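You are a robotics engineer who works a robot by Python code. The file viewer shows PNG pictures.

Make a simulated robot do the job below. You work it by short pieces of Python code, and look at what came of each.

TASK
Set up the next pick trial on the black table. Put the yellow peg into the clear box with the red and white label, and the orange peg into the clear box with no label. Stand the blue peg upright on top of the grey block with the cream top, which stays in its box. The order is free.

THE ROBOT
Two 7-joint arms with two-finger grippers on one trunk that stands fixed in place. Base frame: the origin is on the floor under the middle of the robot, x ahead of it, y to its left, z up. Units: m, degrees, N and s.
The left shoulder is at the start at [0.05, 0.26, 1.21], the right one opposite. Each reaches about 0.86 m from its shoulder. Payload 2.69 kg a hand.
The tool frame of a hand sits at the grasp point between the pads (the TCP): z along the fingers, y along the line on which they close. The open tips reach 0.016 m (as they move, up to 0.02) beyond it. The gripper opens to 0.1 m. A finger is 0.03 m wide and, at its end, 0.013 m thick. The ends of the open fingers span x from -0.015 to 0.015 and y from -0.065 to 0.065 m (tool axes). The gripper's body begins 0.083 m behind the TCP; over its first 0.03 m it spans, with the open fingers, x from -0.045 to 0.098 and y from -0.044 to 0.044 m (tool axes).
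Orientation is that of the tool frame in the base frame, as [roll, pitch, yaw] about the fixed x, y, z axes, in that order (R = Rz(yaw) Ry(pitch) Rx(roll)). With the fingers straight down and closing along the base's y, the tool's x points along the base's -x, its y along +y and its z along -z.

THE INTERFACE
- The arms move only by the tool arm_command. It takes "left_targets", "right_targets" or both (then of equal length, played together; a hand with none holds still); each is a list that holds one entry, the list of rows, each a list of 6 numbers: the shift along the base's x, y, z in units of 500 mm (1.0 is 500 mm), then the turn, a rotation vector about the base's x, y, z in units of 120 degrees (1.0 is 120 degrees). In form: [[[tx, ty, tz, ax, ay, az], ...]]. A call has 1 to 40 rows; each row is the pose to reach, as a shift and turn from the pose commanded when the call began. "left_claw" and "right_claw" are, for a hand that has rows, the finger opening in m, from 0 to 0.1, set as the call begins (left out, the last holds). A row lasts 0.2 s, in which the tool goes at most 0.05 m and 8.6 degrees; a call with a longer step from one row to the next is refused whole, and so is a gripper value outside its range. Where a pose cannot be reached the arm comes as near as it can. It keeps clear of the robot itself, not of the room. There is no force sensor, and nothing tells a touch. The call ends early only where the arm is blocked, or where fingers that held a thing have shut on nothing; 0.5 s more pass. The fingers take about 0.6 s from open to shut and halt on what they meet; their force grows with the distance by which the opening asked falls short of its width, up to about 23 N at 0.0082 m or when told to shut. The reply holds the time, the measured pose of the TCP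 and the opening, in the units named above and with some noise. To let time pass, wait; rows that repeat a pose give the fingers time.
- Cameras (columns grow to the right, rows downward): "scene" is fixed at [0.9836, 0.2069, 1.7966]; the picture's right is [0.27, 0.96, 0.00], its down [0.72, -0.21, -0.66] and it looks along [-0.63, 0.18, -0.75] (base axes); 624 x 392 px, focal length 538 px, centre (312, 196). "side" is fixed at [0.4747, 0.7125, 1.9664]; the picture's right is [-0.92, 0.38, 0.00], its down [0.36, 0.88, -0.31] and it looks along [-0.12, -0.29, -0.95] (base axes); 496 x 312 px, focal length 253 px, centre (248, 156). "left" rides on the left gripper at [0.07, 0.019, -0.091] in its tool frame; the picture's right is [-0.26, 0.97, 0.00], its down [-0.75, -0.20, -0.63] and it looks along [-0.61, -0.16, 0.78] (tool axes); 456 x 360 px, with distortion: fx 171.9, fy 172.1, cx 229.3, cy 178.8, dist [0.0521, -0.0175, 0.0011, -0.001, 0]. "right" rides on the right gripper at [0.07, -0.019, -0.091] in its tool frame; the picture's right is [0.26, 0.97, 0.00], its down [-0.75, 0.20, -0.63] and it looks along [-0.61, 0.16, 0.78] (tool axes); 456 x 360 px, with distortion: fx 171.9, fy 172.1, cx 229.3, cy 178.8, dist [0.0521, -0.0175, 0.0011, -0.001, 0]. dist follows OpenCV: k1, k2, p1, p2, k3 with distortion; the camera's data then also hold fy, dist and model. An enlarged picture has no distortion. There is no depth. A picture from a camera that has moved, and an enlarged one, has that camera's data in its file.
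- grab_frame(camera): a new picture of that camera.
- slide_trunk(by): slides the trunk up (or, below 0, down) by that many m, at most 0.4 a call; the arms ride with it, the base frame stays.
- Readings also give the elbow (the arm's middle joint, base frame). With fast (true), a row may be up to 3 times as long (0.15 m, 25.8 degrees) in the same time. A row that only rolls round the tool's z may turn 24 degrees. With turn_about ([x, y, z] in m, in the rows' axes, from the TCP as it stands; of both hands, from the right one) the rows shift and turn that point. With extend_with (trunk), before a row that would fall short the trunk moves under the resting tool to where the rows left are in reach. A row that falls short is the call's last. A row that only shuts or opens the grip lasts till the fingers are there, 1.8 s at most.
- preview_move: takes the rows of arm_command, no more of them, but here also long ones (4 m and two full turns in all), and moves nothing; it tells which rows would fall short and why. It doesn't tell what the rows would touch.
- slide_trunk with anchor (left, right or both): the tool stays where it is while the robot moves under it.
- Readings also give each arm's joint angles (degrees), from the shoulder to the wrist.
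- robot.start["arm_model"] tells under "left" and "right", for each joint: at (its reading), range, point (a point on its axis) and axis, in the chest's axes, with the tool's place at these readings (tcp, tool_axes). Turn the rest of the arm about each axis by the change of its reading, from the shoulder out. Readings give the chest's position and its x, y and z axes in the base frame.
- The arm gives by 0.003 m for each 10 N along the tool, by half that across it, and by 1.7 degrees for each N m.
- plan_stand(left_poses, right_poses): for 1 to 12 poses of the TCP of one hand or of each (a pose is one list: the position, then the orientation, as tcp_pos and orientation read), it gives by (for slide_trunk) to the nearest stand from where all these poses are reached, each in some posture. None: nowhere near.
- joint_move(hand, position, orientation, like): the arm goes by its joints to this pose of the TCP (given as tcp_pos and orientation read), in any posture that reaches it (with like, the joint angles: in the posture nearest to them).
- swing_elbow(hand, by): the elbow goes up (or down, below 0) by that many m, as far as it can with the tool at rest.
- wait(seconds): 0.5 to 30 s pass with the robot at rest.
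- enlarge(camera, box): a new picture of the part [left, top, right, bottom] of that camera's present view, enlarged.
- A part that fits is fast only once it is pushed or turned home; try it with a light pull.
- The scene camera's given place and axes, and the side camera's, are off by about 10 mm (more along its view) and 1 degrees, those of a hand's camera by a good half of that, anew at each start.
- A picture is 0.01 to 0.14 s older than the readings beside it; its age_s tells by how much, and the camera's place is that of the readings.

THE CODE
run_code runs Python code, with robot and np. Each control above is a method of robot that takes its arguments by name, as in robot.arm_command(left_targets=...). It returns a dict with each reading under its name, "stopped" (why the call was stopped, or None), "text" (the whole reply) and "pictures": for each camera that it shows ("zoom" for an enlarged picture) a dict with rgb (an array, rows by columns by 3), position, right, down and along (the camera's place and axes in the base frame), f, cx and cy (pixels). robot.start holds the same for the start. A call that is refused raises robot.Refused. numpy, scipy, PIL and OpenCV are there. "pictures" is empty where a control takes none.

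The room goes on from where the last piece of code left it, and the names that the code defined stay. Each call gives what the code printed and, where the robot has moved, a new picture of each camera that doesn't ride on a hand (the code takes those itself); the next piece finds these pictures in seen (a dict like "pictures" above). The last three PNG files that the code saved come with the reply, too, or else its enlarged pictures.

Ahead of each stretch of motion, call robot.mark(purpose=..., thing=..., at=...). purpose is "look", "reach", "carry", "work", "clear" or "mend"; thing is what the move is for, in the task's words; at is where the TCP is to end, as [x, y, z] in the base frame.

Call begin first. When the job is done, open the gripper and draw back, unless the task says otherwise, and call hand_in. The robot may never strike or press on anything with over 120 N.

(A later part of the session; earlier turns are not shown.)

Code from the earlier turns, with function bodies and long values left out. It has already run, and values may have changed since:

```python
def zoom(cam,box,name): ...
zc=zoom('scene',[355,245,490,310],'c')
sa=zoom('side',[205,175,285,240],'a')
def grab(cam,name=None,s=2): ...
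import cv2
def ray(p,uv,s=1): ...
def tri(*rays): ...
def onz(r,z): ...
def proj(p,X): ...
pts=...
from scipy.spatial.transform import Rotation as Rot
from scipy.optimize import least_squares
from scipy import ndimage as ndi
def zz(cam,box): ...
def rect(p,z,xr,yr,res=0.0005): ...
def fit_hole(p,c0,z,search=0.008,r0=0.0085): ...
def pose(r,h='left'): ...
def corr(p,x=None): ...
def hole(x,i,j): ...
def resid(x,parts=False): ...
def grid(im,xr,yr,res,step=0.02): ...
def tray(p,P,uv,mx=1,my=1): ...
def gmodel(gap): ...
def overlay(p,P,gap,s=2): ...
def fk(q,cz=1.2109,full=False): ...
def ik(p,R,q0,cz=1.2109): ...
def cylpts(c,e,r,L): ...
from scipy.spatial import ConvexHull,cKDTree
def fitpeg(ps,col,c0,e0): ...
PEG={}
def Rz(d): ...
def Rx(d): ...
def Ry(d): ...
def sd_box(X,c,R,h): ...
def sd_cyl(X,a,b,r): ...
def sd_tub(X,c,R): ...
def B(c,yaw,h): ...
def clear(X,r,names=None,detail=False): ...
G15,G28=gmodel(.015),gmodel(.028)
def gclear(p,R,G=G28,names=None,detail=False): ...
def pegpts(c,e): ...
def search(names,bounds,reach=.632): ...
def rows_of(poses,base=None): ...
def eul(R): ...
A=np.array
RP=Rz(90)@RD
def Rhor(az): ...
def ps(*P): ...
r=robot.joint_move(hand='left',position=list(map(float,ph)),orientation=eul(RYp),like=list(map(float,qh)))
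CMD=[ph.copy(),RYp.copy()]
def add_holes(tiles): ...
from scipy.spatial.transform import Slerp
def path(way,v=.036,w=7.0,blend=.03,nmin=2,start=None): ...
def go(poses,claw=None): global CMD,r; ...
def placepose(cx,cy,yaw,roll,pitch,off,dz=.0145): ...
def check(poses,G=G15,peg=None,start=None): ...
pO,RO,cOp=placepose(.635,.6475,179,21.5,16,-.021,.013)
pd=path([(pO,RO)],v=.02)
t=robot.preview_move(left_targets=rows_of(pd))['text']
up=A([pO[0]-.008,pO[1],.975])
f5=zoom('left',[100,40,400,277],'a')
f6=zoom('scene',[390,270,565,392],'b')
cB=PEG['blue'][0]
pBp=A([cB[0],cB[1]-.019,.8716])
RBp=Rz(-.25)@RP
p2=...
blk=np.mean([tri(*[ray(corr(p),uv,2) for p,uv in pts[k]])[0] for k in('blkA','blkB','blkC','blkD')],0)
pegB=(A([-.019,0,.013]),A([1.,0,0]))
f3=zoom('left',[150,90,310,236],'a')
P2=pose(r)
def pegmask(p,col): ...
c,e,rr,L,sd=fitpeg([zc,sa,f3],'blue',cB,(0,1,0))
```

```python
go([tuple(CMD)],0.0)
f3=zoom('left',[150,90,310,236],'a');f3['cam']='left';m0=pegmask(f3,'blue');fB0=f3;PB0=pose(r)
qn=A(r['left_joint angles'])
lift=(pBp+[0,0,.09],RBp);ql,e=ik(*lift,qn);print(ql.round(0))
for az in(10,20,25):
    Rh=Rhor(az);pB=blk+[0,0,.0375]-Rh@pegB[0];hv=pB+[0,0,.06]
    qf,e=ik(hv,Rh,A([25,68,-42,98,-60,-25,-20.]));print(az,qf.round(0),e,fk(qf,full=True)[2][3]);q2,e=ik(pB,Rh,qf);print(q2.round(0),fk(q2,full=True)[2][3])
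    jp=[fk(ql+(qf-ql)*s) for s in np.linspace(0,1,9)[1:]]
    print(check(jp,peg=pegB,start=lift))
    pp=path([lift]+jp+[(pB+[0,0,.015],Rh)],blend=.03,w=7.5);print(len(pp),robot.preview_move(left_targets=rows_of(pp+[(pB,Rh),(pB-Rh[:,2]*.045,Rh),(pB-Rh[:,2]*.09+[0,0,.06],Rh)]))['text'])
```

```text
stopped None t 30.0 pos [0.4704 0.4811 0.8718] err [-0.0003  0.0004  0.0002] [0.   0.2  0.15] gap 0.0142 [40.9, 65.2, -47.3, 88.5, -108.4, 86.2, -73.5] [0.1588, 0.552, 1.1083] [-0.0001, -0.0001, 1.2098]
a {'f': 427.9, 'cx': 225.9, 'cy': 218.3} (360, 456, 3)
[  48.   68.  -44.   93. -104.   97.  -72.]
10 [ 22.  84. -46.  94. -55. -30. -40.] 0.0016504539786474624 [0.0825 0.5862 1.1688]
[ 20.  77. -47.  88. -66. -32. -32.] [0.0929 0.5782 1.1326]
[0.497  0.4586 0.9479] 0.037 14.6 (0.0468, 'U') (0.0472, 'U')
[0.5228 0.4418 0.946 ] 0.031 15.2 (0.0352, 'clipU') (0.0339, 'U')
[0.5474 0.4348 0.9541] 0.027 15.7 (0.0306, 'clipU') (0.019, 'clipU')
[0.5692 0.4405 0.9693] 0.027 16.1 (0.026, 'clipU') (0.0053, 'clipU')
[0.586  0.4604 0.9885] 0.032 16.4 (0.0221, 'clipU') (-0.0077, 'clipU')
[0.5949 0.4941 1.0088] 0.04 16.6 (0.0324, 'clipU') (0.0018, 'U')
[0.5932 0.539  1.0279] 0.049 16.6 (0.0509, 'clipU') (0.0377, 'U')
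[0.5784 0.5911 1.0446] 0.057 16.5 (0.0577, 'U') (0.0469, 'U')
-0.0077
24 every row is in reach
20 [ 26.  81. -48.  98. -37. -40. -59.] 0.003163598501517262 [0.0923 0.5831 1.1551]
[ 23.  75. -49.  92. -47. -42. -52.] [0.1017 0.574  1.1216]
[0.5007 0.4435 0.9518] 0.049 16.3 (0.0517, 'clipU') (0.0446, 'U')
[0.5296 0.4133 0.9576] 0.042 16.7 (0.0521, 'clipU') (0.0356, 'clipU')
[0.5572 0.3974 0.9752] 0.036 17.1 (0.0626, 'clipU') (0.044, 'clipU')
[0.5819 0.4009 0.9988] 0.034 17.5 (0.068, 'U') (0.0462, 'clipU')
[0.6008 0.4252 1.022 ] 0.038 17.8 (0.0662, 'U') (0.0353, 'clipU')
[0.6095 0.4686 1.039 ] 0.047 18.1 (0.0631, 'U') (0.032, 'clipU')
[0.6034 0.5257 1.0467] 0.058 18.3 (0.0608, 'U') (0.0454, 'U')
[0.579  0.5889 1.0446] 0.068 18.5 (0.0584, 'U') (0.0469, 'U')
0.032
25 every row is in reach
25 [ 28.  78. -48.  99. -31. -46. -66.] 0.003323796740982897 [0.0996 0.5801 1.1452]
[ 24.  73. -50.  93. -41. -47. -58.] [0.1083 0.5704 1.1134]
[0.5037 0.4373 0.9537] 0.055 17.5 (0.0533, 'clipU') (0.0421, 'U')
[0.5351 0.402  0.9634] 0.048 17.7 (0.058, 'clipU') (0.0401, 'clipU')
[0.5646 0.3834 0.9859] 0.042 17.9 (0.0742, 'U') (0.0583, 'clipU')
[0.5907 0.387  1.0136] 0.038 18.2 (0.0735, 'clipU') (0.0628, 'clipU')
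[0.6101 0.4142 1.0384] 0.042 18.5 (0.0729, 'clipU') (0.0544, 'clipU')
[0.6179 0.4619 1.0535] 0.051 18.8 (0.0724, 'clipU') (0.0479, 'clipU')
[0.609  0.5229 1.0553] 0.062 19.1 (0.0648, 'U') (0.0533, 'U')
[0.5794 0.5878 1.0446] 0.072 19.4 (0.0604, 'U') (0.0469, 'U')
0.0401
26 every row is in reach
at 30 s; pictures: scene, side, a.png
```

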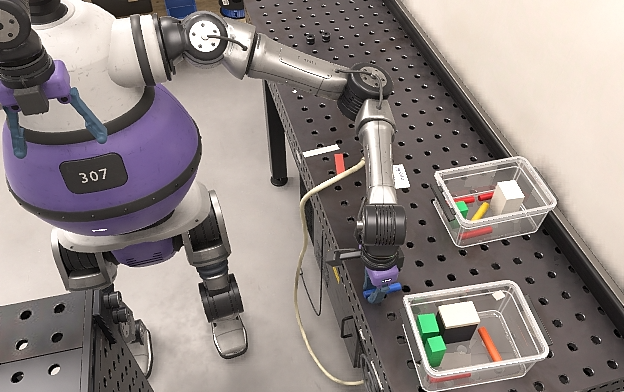

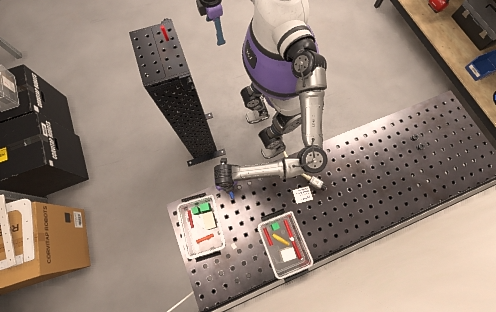

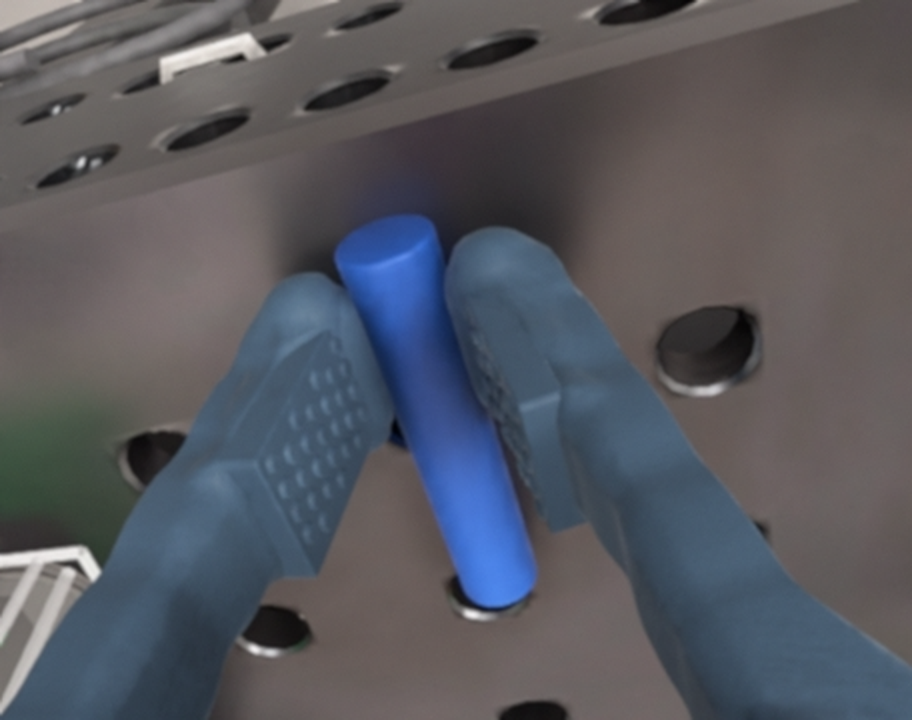

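```python
def bluepath(az):
    Rh=Rhor(az);pB=blk+[0,0,.0375]-Rh@pegB[0]
    sl=Slerp([0,1],Rot.from_matrix([RBp,Rh]))
    way=[(pBp+[0,0,.06],RBp),(A([.482,.483,1.02]),sl(.25).as_matrix()),(A([.545,.52,1.058]),sl(.68).as_matrix()),(pB+[0,0,.066],Rh),(pB+[0,0,.012],Rh)]
    return path(way,blend=.035,w=7.5),pB,Rh
for az in(10,18):
    pp,pB,Rh=bluepath(az);q=qn.copy()
    for p,R in pp:
        q,e=ik(p,R,q,1.2098);J=fk(q,1.2098,True)[2]
        print(p,q.round(0),round(e,1),J[3].round(3),gclear(p,R,G15,detail=True)[0],clear(pegpts(p+R@pegB[0],R[:,0]),0,detail=True)[0])
    print(az,robot.preview_move(left_targets=rows_of(pp+[(pB,Rh),(pB-Rh[:,2]*.045,Rh),(pB-Rh[:,2]*.09+[0,0,.06],Rh)]))['text'])
```

```text
[0.4707 0.4807 0.8805] [  42.   66.  -47.   89. -108.   87.  -73.] 0.0 [0.159 0.555 1.107] (0.0319, 'U') (0.0757, 'U')
[0.4707 0.4807 0.9069] [  44.   67.  -46.   91. -107.   90.  -73.] 0.0 [0.159 0.557 1.115] (0.0428, 'U') (0.0736, 'U')
[0.4715 0.4809 0.937 ] [  45.   68.  -44.   93. -104.   92.  -71.] 0.0 [0.155 0.562 1.126] (0.0512, 'U') (0.071, 'U')
[0.4741 0.4814 0.9582] [  44.   72.  -41.   95. -100.   88.  -68.] 0.0 [0.141 0.569 1.137] (0.0524, 'U') (0.0638, 'U')
[0.4767 0.4819 0.9787] [ 42.  75. -39.  97. -96.  83. -64.] 0.0 [0.126 0.576 1.15 ] (0.0533, 'U') (0.0634, 'U')
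[0.4793 0.4825 0.9992] [ 41.  79. -37.  99. -92.  77. -61.] 0.0 [0.11  0.582 1.165] (0.0611, 'U') (0.0673, 'U')
[0.4828 0.4836 1.0175] [ 39.  83. -36. 100. -87.  71. -58.] 0.0 [0.094 0.586 1.181] (0.0717, 'U') (0.0733, 'U')
[0.4903 0.4879 1.025 ] [ 37.  86. -36. 101. -84.  62. -55.] 0.0 [0.082 0.589 1.194] (0.0732, 'U') (0.0702, 'U')
[0.4988 0.4929 1.0302] [ 36.  89. -38. 101. -81.  53. -53.] 0.0 [0.072 0.59  1.206] (0.0738, 'U') (0.0656, 'U')
[0.5073 0.4979 1.0353] [ 35.  92. -39. 102. -78.  45. -51.] 0.0 [0.065 0.59  1.216] (0.0758, 'U') (0.0603, 'U')
[0.5158 0.5029 1.0404] [ 34.  93. -41. 102. -76.  36. -49.] 0.0 [0.059 0.59  1.223] (0.076, 'U') (0.0556, 'U')
[0.5243 0.5079 1.0455] [ 33.  94. -43. 102. -74.  28. -45.] 0.0 [0.056 0.59  1.228] (0.0767, 'U') (0.0523, 'U')
[0.5328 0.5128 1.0506] [ 32.  95. -45. 103. -75.  20. -41.] 0.0 [0.054 0.59  1.23 ] (0.0794, 'U') (0.0507, 'U')
[0.5413 0.518  1.0557] [ 31.  95. -45. 103. -80.  12. -31.] 0.0 [0.054 0.59  1.23 ] (0.0838, 'U') (0.0514, 'U')
[0.5484 0.5273 1.0572] [  35.   94.  -51.  103. -102.    5.   -7.] 0.0 [0.055 0.59  1.225] (0.0862, 'U') (0.0512, 'U')
[0.5545 0.5402 1.0559] [ -6. 100. -20. 102. -64. -11. -35.] 0.0 [0.074 0.586 1.259] (0.0864, 'U') (0.0492, 'U')
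[0.5605 0.553  1.0546] [ -8.  97. -17. 101. -59. -16. -39.] 0.0 [0.073 0.588 1.239] (0.0873, 'U') (0.0485, 'U')
[0.5666 0.5659 1.0532] [ -7.  90. -16.  99. -54. -18. -45.] 0.0 [0.069 0.59  1.203] (0.0888, 'U') (0.0489, 'U')
[0.5726 0.5788 1.0519] [ -3.  84. -16.  97. -51. -21. -49.] 0.0 [0.067 0.587 1.168] (0.0862, 'U') (0.0498, 'U')
[0.5776 0.5894 1.0448] [ -0.  78. -17.  95. -52. -23. -49.] 0.0 [0.069 0.582 1.136] (0.072, 'U') (0.0464, 'U')
[0.5784 0.5911 1.0199] [ -0.  73. -16.  92. -58. -23. -47.] 0.0 [0.069 0.574 1.109] (0.0548, 'U') (0.0287, 'U')
[0.5784 0.5911 1.0024] [  0.  70. -16.  90. -63. -22. -45.] 0.0 [0.069 0.569 1.093] (0.0434, 'U') (0.0189, 'block')
[0.5784 0.5911 0.9966] [  0.  69. -16.  90. -65. -22. -44.] 0.0 [0.069 0.567 1.088] (0.0376, 'U') (0.0131, 'block')
10 every row is in reach
[0.4707 0.4807 0.8803] [  42.   66.  -47.   89. -108.   87.  -73.] 0.0 [0.159 0.555 1.107] (0.0319, 'U') (0.0757, 'U')
[0.4707 0.4807 0.9063] [  44.   67.  -46.   91. -107.   90.  -73.] 0.0 [0.159 0.557 1.115] (0.0426, 'U') (0.0736, 'U')
[0.4715 0.4808 0.9361] [  45.   68.  -44.   93. -104.   92.  -71.] 0.0 [0.155 0.562 1.125] (0.0512, 'U') (0.0712, 'U')
[0.4738 0.4813 0.9563] [  44.   72.  -41.   95. -101.   88.  -68.] 0.0 [0.141 0.569 1.136] (0.0526, 'U') (0.0641, 'U')
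[0.4763 0.4818 0.9757] [ 42.  75. -39.  97. -97.  83. -64.] 0.0 [0.126 0.576 1.149] (0.0527, 'U') (0.0635, 'U')
[0.4788 0.4823 0.9951] [ 41.  79. -37.  99. -93.  77. -60.] 0.0 [0.11  0.582 1.164] (0.0592, 'U') (0.0665, 'U')
[0.4816 0.4831 1.0139] [ 39.  83. -36. 102. -90.  71. -56.] 0.0 [0.095 0.586 1.181] (0.07, 'U') (0.073, 'U')
[0.4878 0.4864 1.0235] [ 38.  87. -37. 103. -87.  63. -52.] 0.0 [0.082 0.589 1.195] (0.0737, 'U') (0.0727, 'U')
[0.4958 0.4911 1.0283] [ 36.  89. -38. 103. -85.  54. -49.] 0.0 [0.072 0.59  1.207] (0.0739, 'U') (0.0682, 'U')
[0.5039 0.4959 1.0332] [ 35.  92. -40. 104. -84.  45. -45.] 0.0 [0.064 0.59  1.217] (0.0755, 'U') (0.0639, 'U')
[0.5119 0.5006 1.0381] [ 34.  94. -42. 105. -84.  37. -41.] 0.0 [0.058 0.59  1.225] (0.0757, 'U') (0.0591, 'U')
[0.52   0.5053 1.0429] [ 34.  95. -43. 105. -86.  29. -34.] 0.0 [0.054 0.59  1.23 ] (0.0755, 'U') (0.0551, 'U')
[0.528  0.51   1.0478] [ 33.  96. -45. 106. -93.  22. -24.] 0.0 [0.052 0.59  1.232] (0.0771, 'U') (0.0524, 'U')
[0.5361 0.5148 1.0526] [  34.   95.  -48.  107. -107.   16.   -7.] 0.0 [0.052 0.59  1.231] (0.0805, 'U') (0.0515, 'U')
[0.5439 0.5202 1.0569] [  40.   94.  -55.  107. -132.   13.   21.] 0.0 [0.053 0.59  1.224] (0.0849, 'U') (0.0522, 'U')
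[0.5502 0.5306 1.0569] [  56.   93.  -72.  107. -163.   13.   55.] 0.0 [0.054 0.59  1.214] (0.086, 'U') (0.0509, 'U')
[0.556  0.5425 1.0556] [ 134.   96. -146.  106. -163.   15.   53.] 10.6 [0.045 0.589 1.182] (0.0866, 'U') (0.0491, 'U')
[0.5618 0.5544 1.0543] [ 136.   98. -146.  105. -163.   16.   56.] 31.4 [0.036 0.588 1.171] (0.0877, 'U') (0.0486, 'U')
[0.5676 0.5663 1.0531] [ 138.  101. -146.  105. -163.   17.   58.] 51.9 [0.027 0.586 1.159] (0.0894, 'U') (0.0491, 'U')
[0.5734 0.5782 1.0518] [ 141.  104. -146.  105. -163.   18.   59.] 72.0 [0.018 0.582 1.144] (0.0816, 'U') (0.0499, 'U')
[0.5781 0.5879 1.0443] [ 143.  108. -146.  105. -163.   18.   59.] 91.0 [0.008 0.577 1.125] (0.0672, 'U') (0.0461, 'U')
[0.5788 0.5893 1.0195] [ 143.  111. -146.  105. -163.   16.   58.] 104.8 [-0.002  0.572  1.115] (0.0491, 'U') (0.0285, 'U')
[0.5788 0.5893 1.0023] [ 142.  112. -146.  105. -163.   15.   57.] 113.2 [-0.008  0.57   1.11 ] (0.0418, 'U') (0.0188, 'block')
[0.5788 0.5893 0.9966] [ 141.  113. -146.  105. -163.   15.   56.] 116.0 [-0.01   0.569  1.109] (0.0376, 'U') (0.0131, 'block')
18 every row is in reach
at 30 s; pictures: scene, side
```

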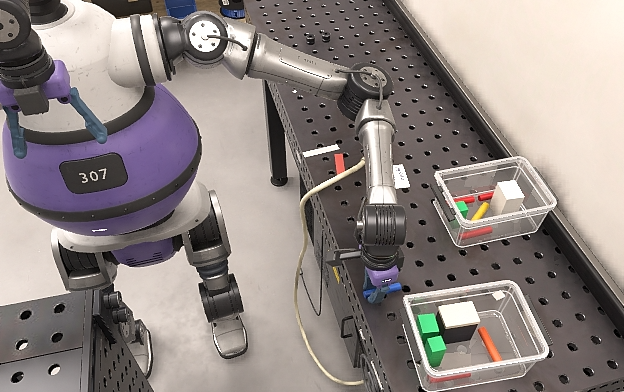

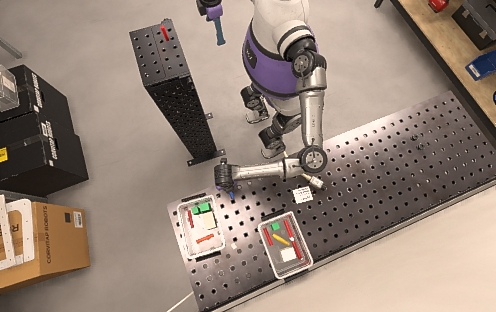

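```python
Rh=Rhor(14);pB=blk+[0,0,.0375]-Rh@pegB[0];hv=pB+[0,0,.06]
lift=(pBp+[0,0,.14],RBp)
robot.mark(purpose='carry',thing='blue peg',at=list(map(float,pB)))
go(path([lift]))
m1=pegmask(zz('left',[150,90,310,236]),'blue');print(ndi.center_of_mass(m0),m0.sum(),ndi.center_of_mass(m1),m1.sum())
ql=A(r['left_joint angles'])
qf,e=ik(hv,Rh,A([25,80,-45,96,-55,-30,-45.]),1.2098);print(qf.round(0),e)
jp=[fk(ql+(qf-ql)*s,1.2098) for s in np.linspace(0,1,13)[1:]]
print(check(jp,peg=pegB,start=lift))
```

```text
stopped None t 31.8 pos [0.4704 0.4809 1.0116] err [-0.0003  0.0002  0.    ] [0.   0.2  0.15] gap 0.0142 [54.1, 67.9, -42.3, 93.4, -102.2, 104.4, -71.6] [0.1729, 0.5657, 1.1413] [-0.0001, -0.0001, 1.2098]
(np.float64(200.39779069767442), np.float64(218.32)) 8600 (np.float64(200.60206718346254), np.float64(218.52380952380952)) 8127
[ 24.  83. -46.  96. -46. -33. -49.] 0.0007899853849455962
[0.4898 0.4603 0.9971] 0.031 9.9 (0.0628, 'U') (0.0537, 'U')
[0.5087 0.4416 0.9892] 0.028 10.3 (0.0546, 'clipU') (0.0371, 'U')
[0.527  0.4262 0.987 ] 0.024 10.5 (0.0539, 'clipU') (0.0339, 'clipU')
[0.5446 0.416  0.9898] 0.021 10.8 (0.0578, 'clipU') (0.0282, 'clipU')
[0.5612 0.4125 0.9964] 0.018 11.0 (0.0639, 'clipU') (0.031, 'clipU')
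[0.5763 0.4166 1.0054] 0.018 11.2 (0.0662, 'clipU') (0.0319, 'clipU')
[0.5891 0.4289 1.0154] 0.02 11.4 (0.065, 'clipU') (0.0278, 'clipU')
[0.5984 0.4492 1.0251] 0.024 11.5 (0.0635, 'clipU') (0.0231, 'clipU')
[0.6032 0.4769 1.0334] 0.029 11.6 (0.0656, 'clipU') (0.0255, 'clipU')
[0.6022 0.5109 1.0395] 0.034 11.7 (0.0629, 'U') (0.0335, 'U')
[0.5943 0.5493 1.0432] 0.039 11.7 (0.0607, 'U') (0.0546, 'U')
[0.5786 0.5902 1.0446] 0.044 11.8 (0.0619, 'U') (0.0469, 'U')
0.0231
at 32 s; pictures: scene, side, 151_zoom.png
```

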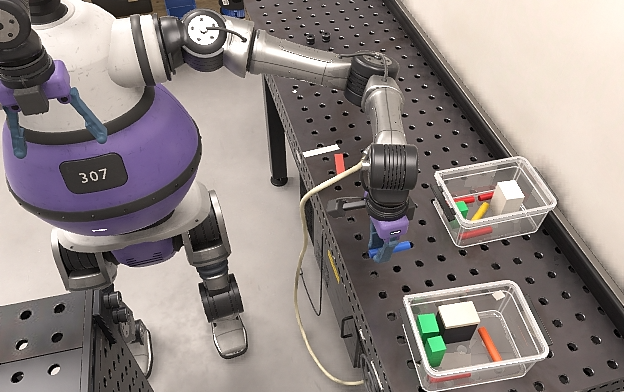

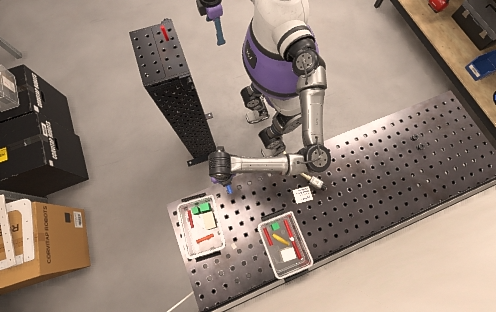

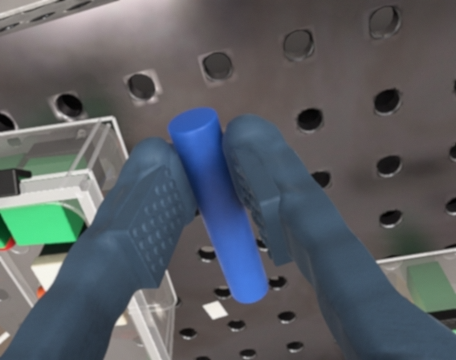

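```python
Rh=Rhor(17);pB=blk+[0,0,.0375]-Rh@pegB[0];hv=pB+[0,0,.08]
qf,e=ik(hv,Rh,A([27,80,-45,97,-45,-33,-50.]),1.2098);print(qf.round(0),e)
jp=[fk(ql+(qf-ql)*s,1.2098) for s in np.linspace(0,1,13)[1:]]
cl=check(jp,peg=pegB,start=lift);o=eul(Rh);print(cl,o,np.abs(Rot.from_euler('xyz',o,degrees=True).as_matrix()-Rh).max())
if cl>.033:
    r=robot.joint_move(hand='left',position=list(map(float,hv)),orientation=o,like=list(map(float,qf)));print(r['text']);CMD=[hv.copy(),Rh.copy()]
    P6=pose(r);print(P6)
    def zoom_at(cam,X,half,name=None):
        b=robot.grab_frame(camera=cam)['pictures'][cam];b['cam']=cam;u,v=proj(corr(b),X)[0];h,w=b['rgb'].shape[:2];hw=half*w/h
        box=[int(max(0,u-hw)),int(max(0,v-half)),int(min(w,u+hw)),int(min(h,v+half))]
        p=zoom(cam,box,name) if name else zz(cam,box);p['cam']=cam;return p
    cg=P6[0]+P6[1]@pegB[0]
    g1=zoom_at('scene',cg,45,'a');g2=zoom_at('right',cg,32,'b');g3=zoom('left',[150,90,310,236],'c');g3['cam']='left'
```

```text
[ 26.  84. -47.  99. -37. -36. -57.] 0.0008823273870131748
[0.4899 0.4569 0.9995] 0.033 10.4 (0.0661, 'U') (0.054, 'U')
[0.509  0.4348 0.9947] 0.03 10.7 (0.0617, 'clipU') (0.0412, 'U')
[0.5274 0.4163 0.9965] 0.026 10.9 (0.0643, 'clipU') (0.0378, 'clipU')
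[0.5452 0.4037 1.0037] 0.023 11.1 (0.0741, 'clipU') (0.042, 'clipU')
[0.5621 0.3988 1.0147] 0.021 11.3 (0.0847, 'clipU') (0.051, 'clipU')
[0.5777 0.4025 1.0277] 0.021 11.5 (0.091, 'clipU') (0.0555, 'clipU')
[0.591  0.4156 1.041 ] 0.023 11.7 (0.0928, 'U') (0.0554, 'clipU')
[0.601  0.4376 1.0527] 0.027 11.9 (0.0898, 'U') (0.0535, 'clipU')
[0.6061 0.4679 1.0614] 0.032 12.0 (0.0868, 'U') (0.0543, 'clipU')
[0.6049 0.5047 1.0664] 0.037 12.1 (0.0837, 'U') (0.06, 'clipU')
[0.5961 0.5461 1.0674] 0.042 12.2 (0.0808, 'U') (0.0724, 'U')
[0.5788 0.5895 1.0646] 0.047 12.3 (0.0794, 'U') (0.0648, 'U')
0.0378 [-163.0, -90.0, 0.0] 2.220446049250313e-16
Traceback (most recent call last):
  File "code33", line 6, in <module>
    r=robot.joint_move(hand='left',position=list(map(float,hv)),orientation=o,like=list(map(float,qf)));print(r['text']);CMD=[hv.copy(),Rh.copy()]
Refused: it found no way there; nothing moved
at 32 s; pictures: scene, side
```

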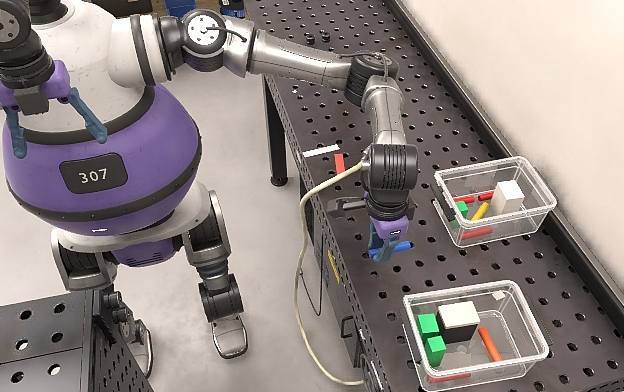

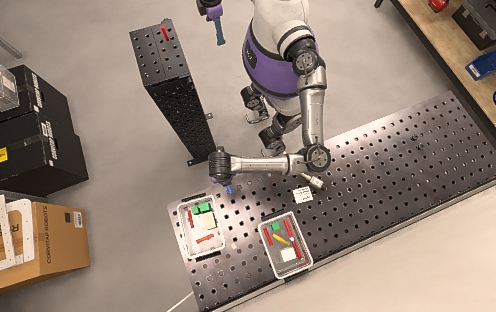

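```python
def zoom_at(cam,X,half,name=None):
    b=robot.grab_frame(camera=cam)['pictures'][cam];b['cam']=cam;u,v=proj(corr(b),X)[0];h,w=b['rgb'].shape[:2];hw=half*w/h
    box=[int(max(0,u-hw)),int(max(0,v-half)),int(min(w,u+hw)),int(min(h,v+half))]
    p=zoom(cam,box,name) if name else zz(cam,box);p['cam']=cam;return p
Rh=Rhor(14);pB=blk+[0,0,.0375]-Rh@pegB[0];hv=pB+[0,0,.065]
qf,e=ik(hv,Rh,A([28,76,-45,97,-48,-33,-48.]),1.2098)
jp=[]
for s in np.linspace(0,1,13)[1:]:
    p,R=fk(ql+(qf-ql)*s,1.2098);jp.append((p+A([0,.02,.032])*np.sin(np.pi*s**.8),R))
pp=path(jp+[(pB+[0,0,.014],Rh)],blend=.03,w=7.0,v=.028)
cl=check(pp,peg=pegB)
t=robot.preview_move(left_targets=rows_of(pp+[(pB,Rh),(pB-Rh[:,2]*.045,Rh),(pB-Rh[:,2]*.10+[0,0,.06],Rh)]))['text'];print(cl,t)
if 'every row' in t and cl>.012:
    go(pp);P6=pose(r);cg=P6[0]+P6[1]@pegB[0]
    g1=zoom_at('scene',cg-[0,0,.015],45,'a');g2=zoom_at('right',cg-[0,0,.015],32,'b');g3=zoom('left',[150,90,310,236],'c');g3['cam']='left'
```

```text
[0.474  0.4786 1.0115] 0.004 1.7 (0.0735, 'U') (0.0778, 'U')
[0.4838 0.4723 1.0112] 0.012 5.1 (0.0693, 'U') (0.0677, 'U')
[0.4965 0.4636 1.0113] 0.015 6.8 (0.0666, 'U') (0.0548, 'U')
[0.5089 0.4548 1.0123] 0.015 6.8 (0.0635, 'clipU') (0.045, 'U')
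[0.5208 0.447  1.0147] 0.014 6.8 (0.0629, 'clipU') (0.0398, 'U')
[0.5322 0.4405 1.0182] 0.014 6.8 (0.0641, 'clipU') (0.0388, 'U')
[0.5431 0.4357 1.0225] 0.013 6.8 (0.0678, 'clipU') (0.0353, 'clipU')
[0.5535 0.4332 1.0274] 0.012 6.8 (0.073, 'clipU') (0.0349, 'clipU')
[0.5634 0.4327 1.0326] 0.011 6.8 (0.0776, 'clipU') (0.038, 'clipU')
[0.5725 0.4348 1.0378] 0.011 6.8 (0.0813, 'clipU') (0.041, 'clipU')
[0.5808 0.4395 1.0427] 0.011 6.8 (0.0841, 'clipU') (0.043, 'clipU')
[0.5881 0.4464 1.0473] 0.011 6.8 (0.0863, 'clipU') (0.0444, 'clipU')
[0.594  0.4562 1.0511] 0.012 6.8 (0.0867, 'clipU') (0.0452, 'clipU')
[0.5987 0.468  1.0541] 0.013 6.8 (0.0865, 'clipU') (0.0467, 'clipU')
[0.6017 0.4823 1.0562] 0.015 6.8 (0.0867, 'clipU') (0.0484, 'clipU')
[0.6026 0.4984 1.0572] 0.016 6.8 (0.0849, 'U') (0.0497, 'clipU')
[0.6018 0.5162 1.0573] 0.018 6.8 (0.0807, 'U') (0.052, 'U')
[0.5982 0.5356 1.0562] 0.02 6.8 (0.0769, 'U') (0.0574, 'U')
[0.5927 0.5559 1.0543] 0.021 6.8 (0.0736, 'U') (0.0628, 'U')
[0.5842 0.5769 1.0513] 0.023 6.8 (0.0712, 'U') (0.0555, 'U')
[0.5789 0.5895 1.0384] 0.019 4.0 (0.0639, 'U') (0.0419, 'U')
[0.5786 0.5902 1.0166] 0.022 0.2 (0.0506, 'U') (0.0271, 'U')
[0.5786 0.5902 1.0031] 0.014 0.0 (0.0441, 'U') (0.0196, 'block')
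[0.5786 0.5902 0.9986] 0.004 0.0 (0.0396, 'U') (0.0151, 'block')
0.0151 every row is in reach
stopped None t 37.0 pos [0.579  0.589  0.9978] err [ 0.0004 -0.0012 -0.0008] [-0.06 -0.08 -0.1 ] gap 0.0142 [1.9, 33.7, 18.8, 91.6, -143.0, 13.4, -4.8] [0.0769, 0.4478, 0.9402] [-0.0001, -0.0001, 1.2096]
a {'f': 2333.5, 'cx': -338.0, 'cy': -267.7} (392, 624, 3)
b {'f': 984.6, 'cx': -564.2, 'cy': -55.3} (360, 456, 3)
c {'f': 427.9, 'cx': 225.9, 'cy': 218.3} (360, 456, 3)
at 37 s; pictures: scene, side, a.png, b.png, c.png
```

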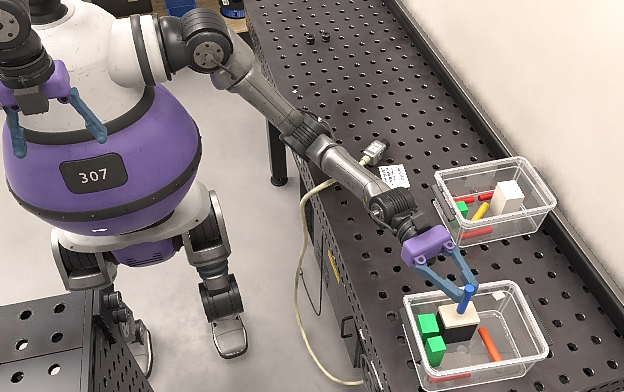

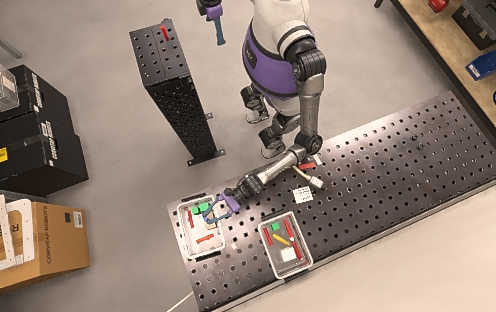

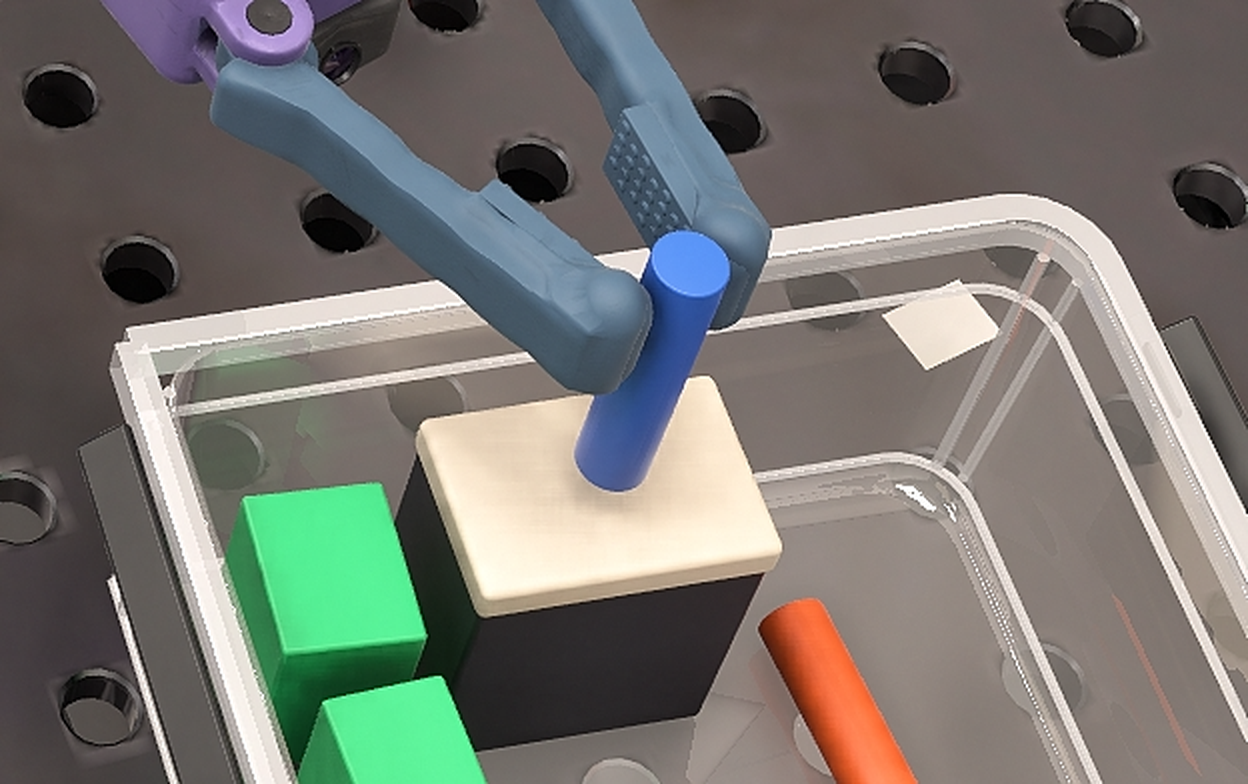

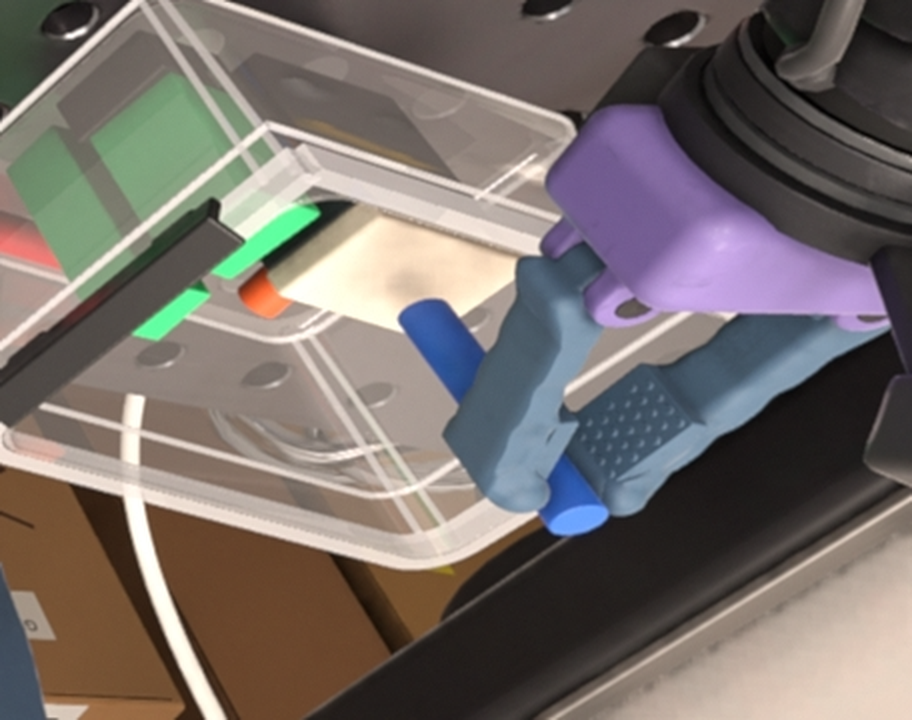

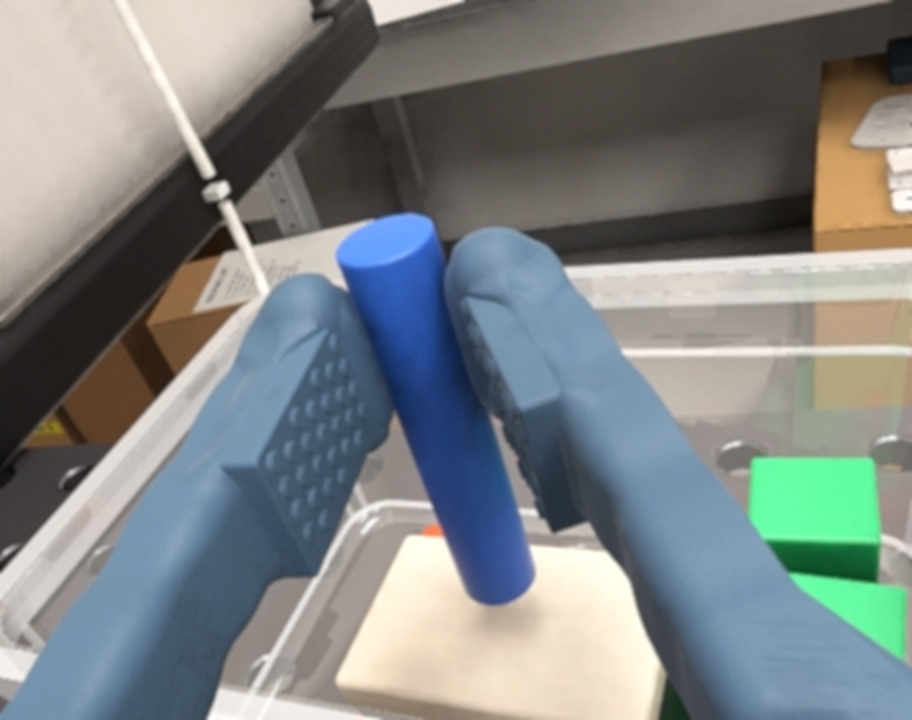

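```python
def fitblue(ps,c0):
    obs=[]
    for p in ps:
        h=cv2.cvtColor(p['rgb'],cv2.COLOR_RGB2HSV).astype(int);q=corr(p)
        m=(h[...,0]>=107)&(h[...,0]<=122)&(h[...,1]>105)&(h[...,2]>60);m=ndi.binary_opening(m,iterations=2)
        fing=ndi.binary_dilation(ndi.binary_opening((h[...,0]>=95)&(h[...,0]<107)&(h[...,1]>50),iterations=1),iterations=5)
        ed=m&~ndi.binary_erosion(m)&~fing;cn=np.argwhere(ed)[:,::-1].astype(float)
        H=ConvexHull(proj(q,cylpts(c0,A([0,0,1.]),.012,.085))).equations;cn=cn[(cn@H[:,:2].T+H[:,2]).max(1)<0];obs.append((q,cn))
    def f(x):
        P=cylpts(x[:3],A([x[3],x[4],1]),x[5],x[6]);rs=[]
        for q,cn in obs:
            H=ConvexHull(proj(q,P)).equations;rs.append((cn@H[:,:2].T+H[:,2]).max(1)+0.5)
        return np.concatenate(rs)
    s=least_squares(f,np.r_[c0,0,0,.0075,.075],loss='soft_l1',x_scale=[.001]*3+[.02]*2+[.001]*2);x=s.x
    print('centre',x[:3],'tilt deg',np.degrees(x[3:5]),'r,L',x[5:],'bottom',x[2]-x[6]/2,'sd',s.fun.std(),[len(c) for _,c in obs]);return x
print('expected',cg)
xb=fitblue([g1,g2,g3],cg);fitblue([g1,g2],cg);fitblue([g1,g3],cg)
print('A',tri(ray(corr(g1),(420,421),2),ray(corr(g2),(362,204),2)),'D',tri(ray(corr(g1),(483,600),2),ray(corr(g2),(277,290),2)))
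print('B',tri(ray(corr(g1),(712,376),2),ray(corr(g3),(335,685),2)),'C',tri(ray(corr(g1),(782,549),2),ray(corr(g3),(408,535),2)))
e1=zoom_at('scene',A(r['left_elbow']),50,'a');e2=zoom_at('side',A(r['left_elbow']),35,'b')
```

```text
expected [0.5916 0.5921 0.9788]
centre [0.5927 0.5933 0.9806] tilt deg [-0.9897 -0.1019] r,L [0.0067 0.0756] bottom 0.9427686072185167 sd 2.681503776195108 [190, 124, 342]
centre [0.5938 0.5926 0.9797] tilt deg [1.1237 0.9059] r,L [0.0061 0.0755] bottom 0.9419435903100946 sd 3.059420450319776 [190, 124]
centre [0.5925 0.5933 0.9811] tilt deg [-0.8479 -0.155 ] r,L [0.0067 0.075 ] bottom 0.9436377553356541 sd 2.8721918789364542 [190, 342]
A (array([0.5678, 0.5633, 0.9251]), [0.0025, 0.0025]) D (array([0.6083, 0.5595, 0.9278]), [0.0001, 0.0001])
B (array([0.5749, 0.6276, 0.9297]), [0.0007, 0.0007]) C (array([0.6156, 0.6227, 0.9306]), [0.0008, 0.0008])
a {'f': 2110.9, 'cx': 341.4, 'cy': 431.2} (392, 624, 3)
b {'f': 1126.5, 'cx': -17.2, 'cy': 222.9} (312, 496, 3)
at 37 s; pictures: a.png, b.png
```

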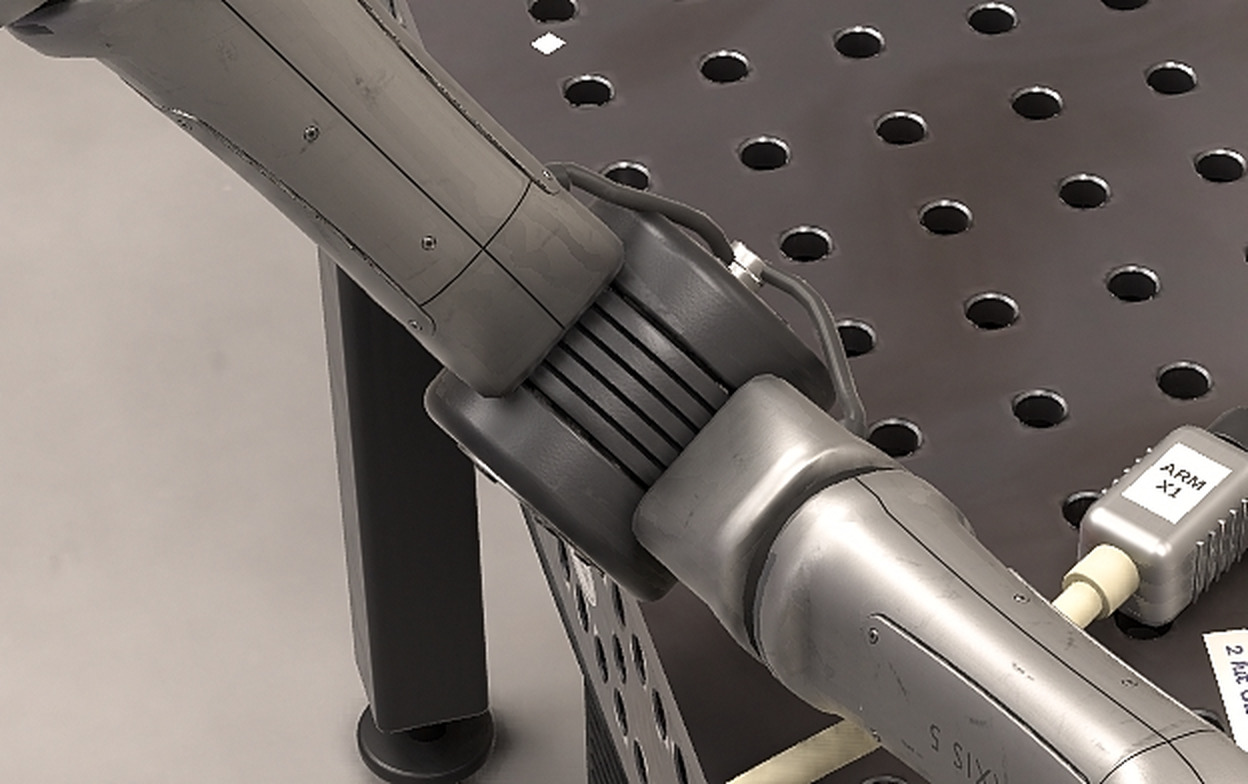

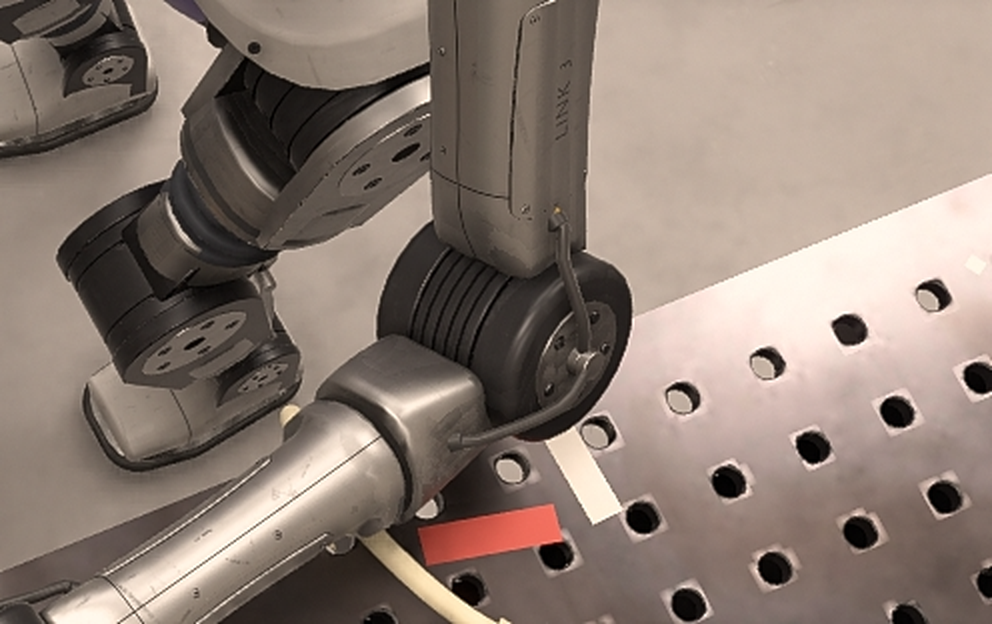

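```python
go(path([(CMD[0]+[0,0,-.0135],Rh)],v=.006))
P6=pose(r);cg=P6[0]+P6[1]@pegB[0]
g1=zoom_at('scene',cg-[0,0,.01],33,'a');g2=zoom_at('right',cg-[0,0,.015],30,'b');g3=zoom('left',[150,90,310,236],'c');g3['cam']='left'
```

```text
stopped None t 38.1 pos [0.5788 0.5898 0.9864] err [ 0.0002 -0.0004  0.0013] [ 0.04 -0.3  -0.1 ] gap 0.0142 [1.4, 33.9, 17.8, 90.1, -142.2, 10.9, -5.4] [0.0784, 0.4516, 0.9399] [-0.0003, -0.0003, 1.2096]
a {'f': 3198.4, 'cx': -575.9, 'cy': -451.4} (392, 624, 3)
b {'f': 1049.0, 'cx': -607.8, 'cy': -58.9} (360, 456, 3)
c {'f': 427.9, 'cx': 225.9, 'cy': 218.3} (360, 456, 3)
at 38 s; pictures: scene, side, a.png, b.png, c.png
```

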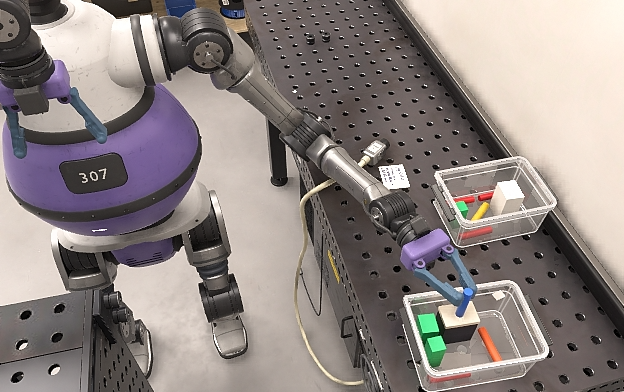

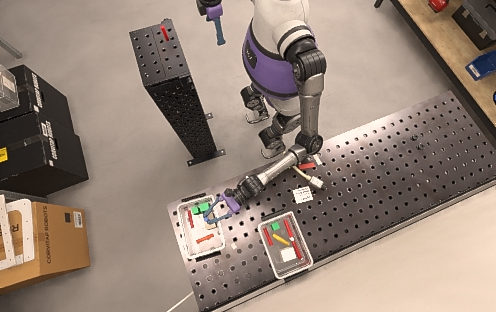

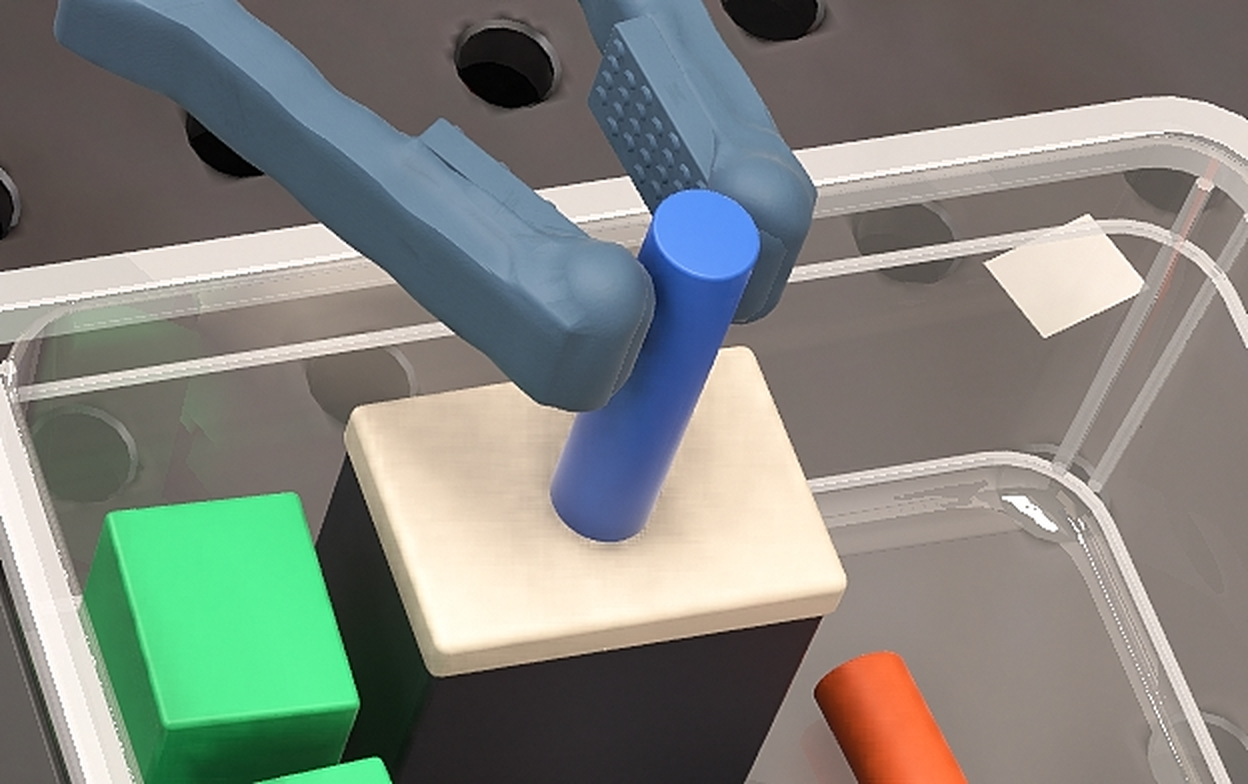

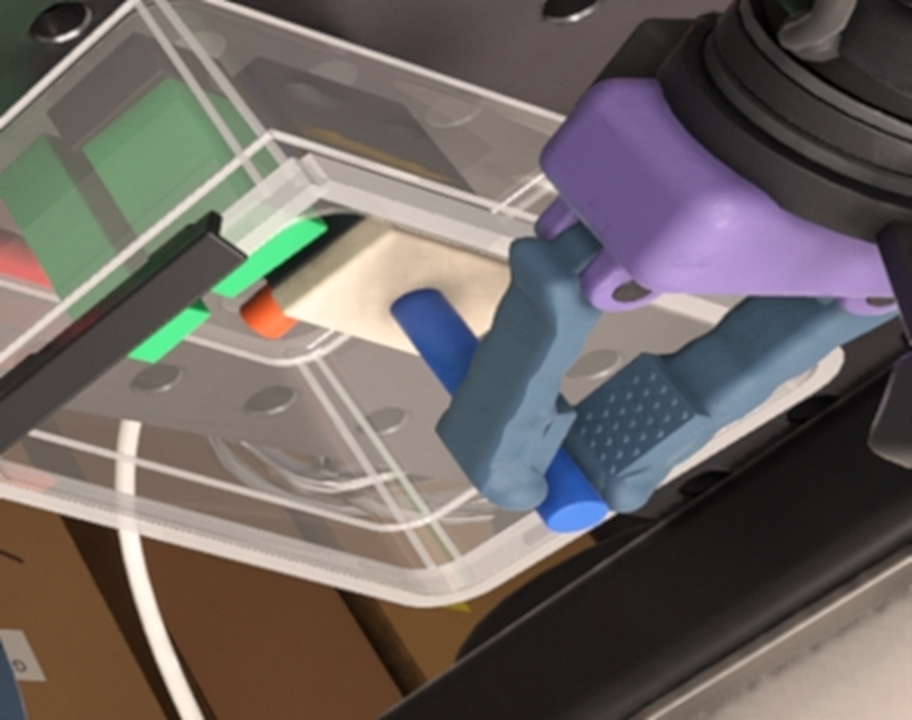

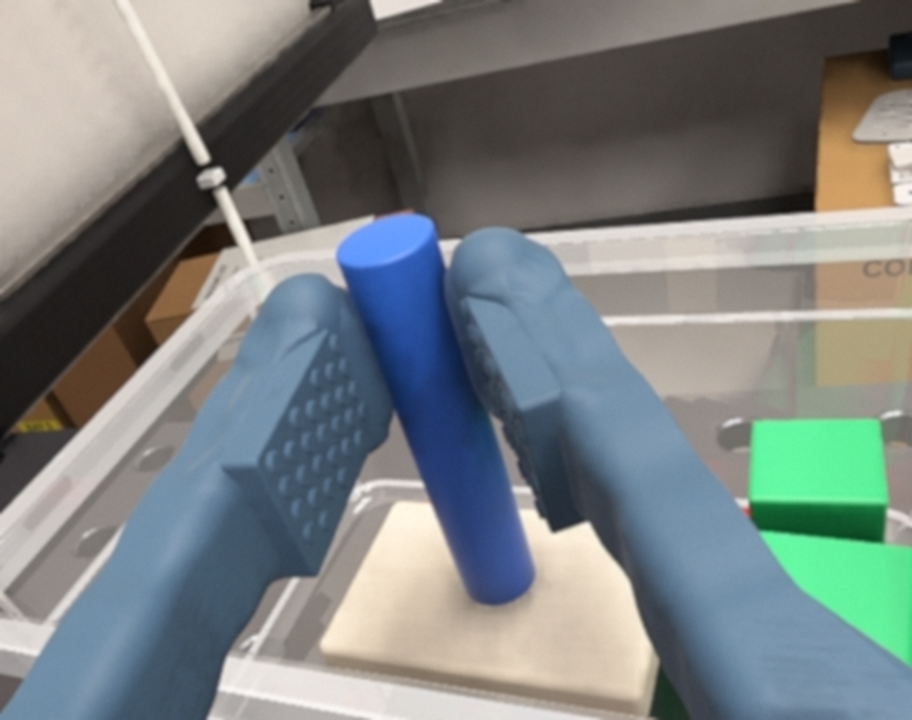

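```python
pEnd=CMD[0]-Rh[:,2]*.11+[0,0,.11]
robot.mark(purpose='clear',thing='blue peg',at=list(map(float,pEnd)))
go([tuple(CMD)],.021)
g1=zoom_at('scene',cg-[0,0,.01],33,'a');g3=zoom('left',[150,90,310,236],'c');g3['cam']='left'
pr=path([(CMD[0]-Rh[:,2]*.04+[0,0,.012],Rh),(pEnd,Rh)],v=.026,blend=.02)
check(pr,gmodel(.06));print(robot.preview_move(left_targets=rows_of(pr))['text'])
```

```text
stopped None t 38.7 pos [0.5773 0.59   0.984 ] err [-0.0013 -0.0002 -0.0011] [ 0.15  0.13 -0.1 ] gap 0.0206 [1.3, 33.8, 17.8, 90.1, -142.4, 11.3, -5.5] [0.0731, 0.448, 0.9402] [-0.0001, -0.0, 1.2095]
a {'f': 3198.4, 'cx': -575.9, 'cy': -451.4} (392, 624, 3)
c {'f': 427.9, 'cx': 225.9, 'cy': 218.3} (360, 456, 3)
[0.5728 0.5887 0.9869] 0.006 0.0 (0.0262, 'U') None
[0.5553 0.5844 0.9923] 0.019 0.0 (0.0266, 'U') None
[0.5353 0.5794 1.004 ] 0.024 0.0 (0.0351, 'U') None
[0.5211 0.5758 1.0241] 0.025 0.0 (0.0508, 'U') None
[0.507  0.5723 1.0444] 0.025 0.0 (0.0716, 'U') None
[0.4929 0.5688 1.0647] 0.025 0.0 (0.094, 'U') None
[0.4812 0.5659 1.0816] 0.021 0.0 (0.1153, 'U') None
[0.4742 0.5642 1.0917] 0.012 0.0 (0.1309, 'U') None
[0.4718 0.5636 1.0951] 0.004 0.0 (0.1388, 'U') None
every row is in reach
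at 39 s; pictures: scene, side, a.png, c.png
```

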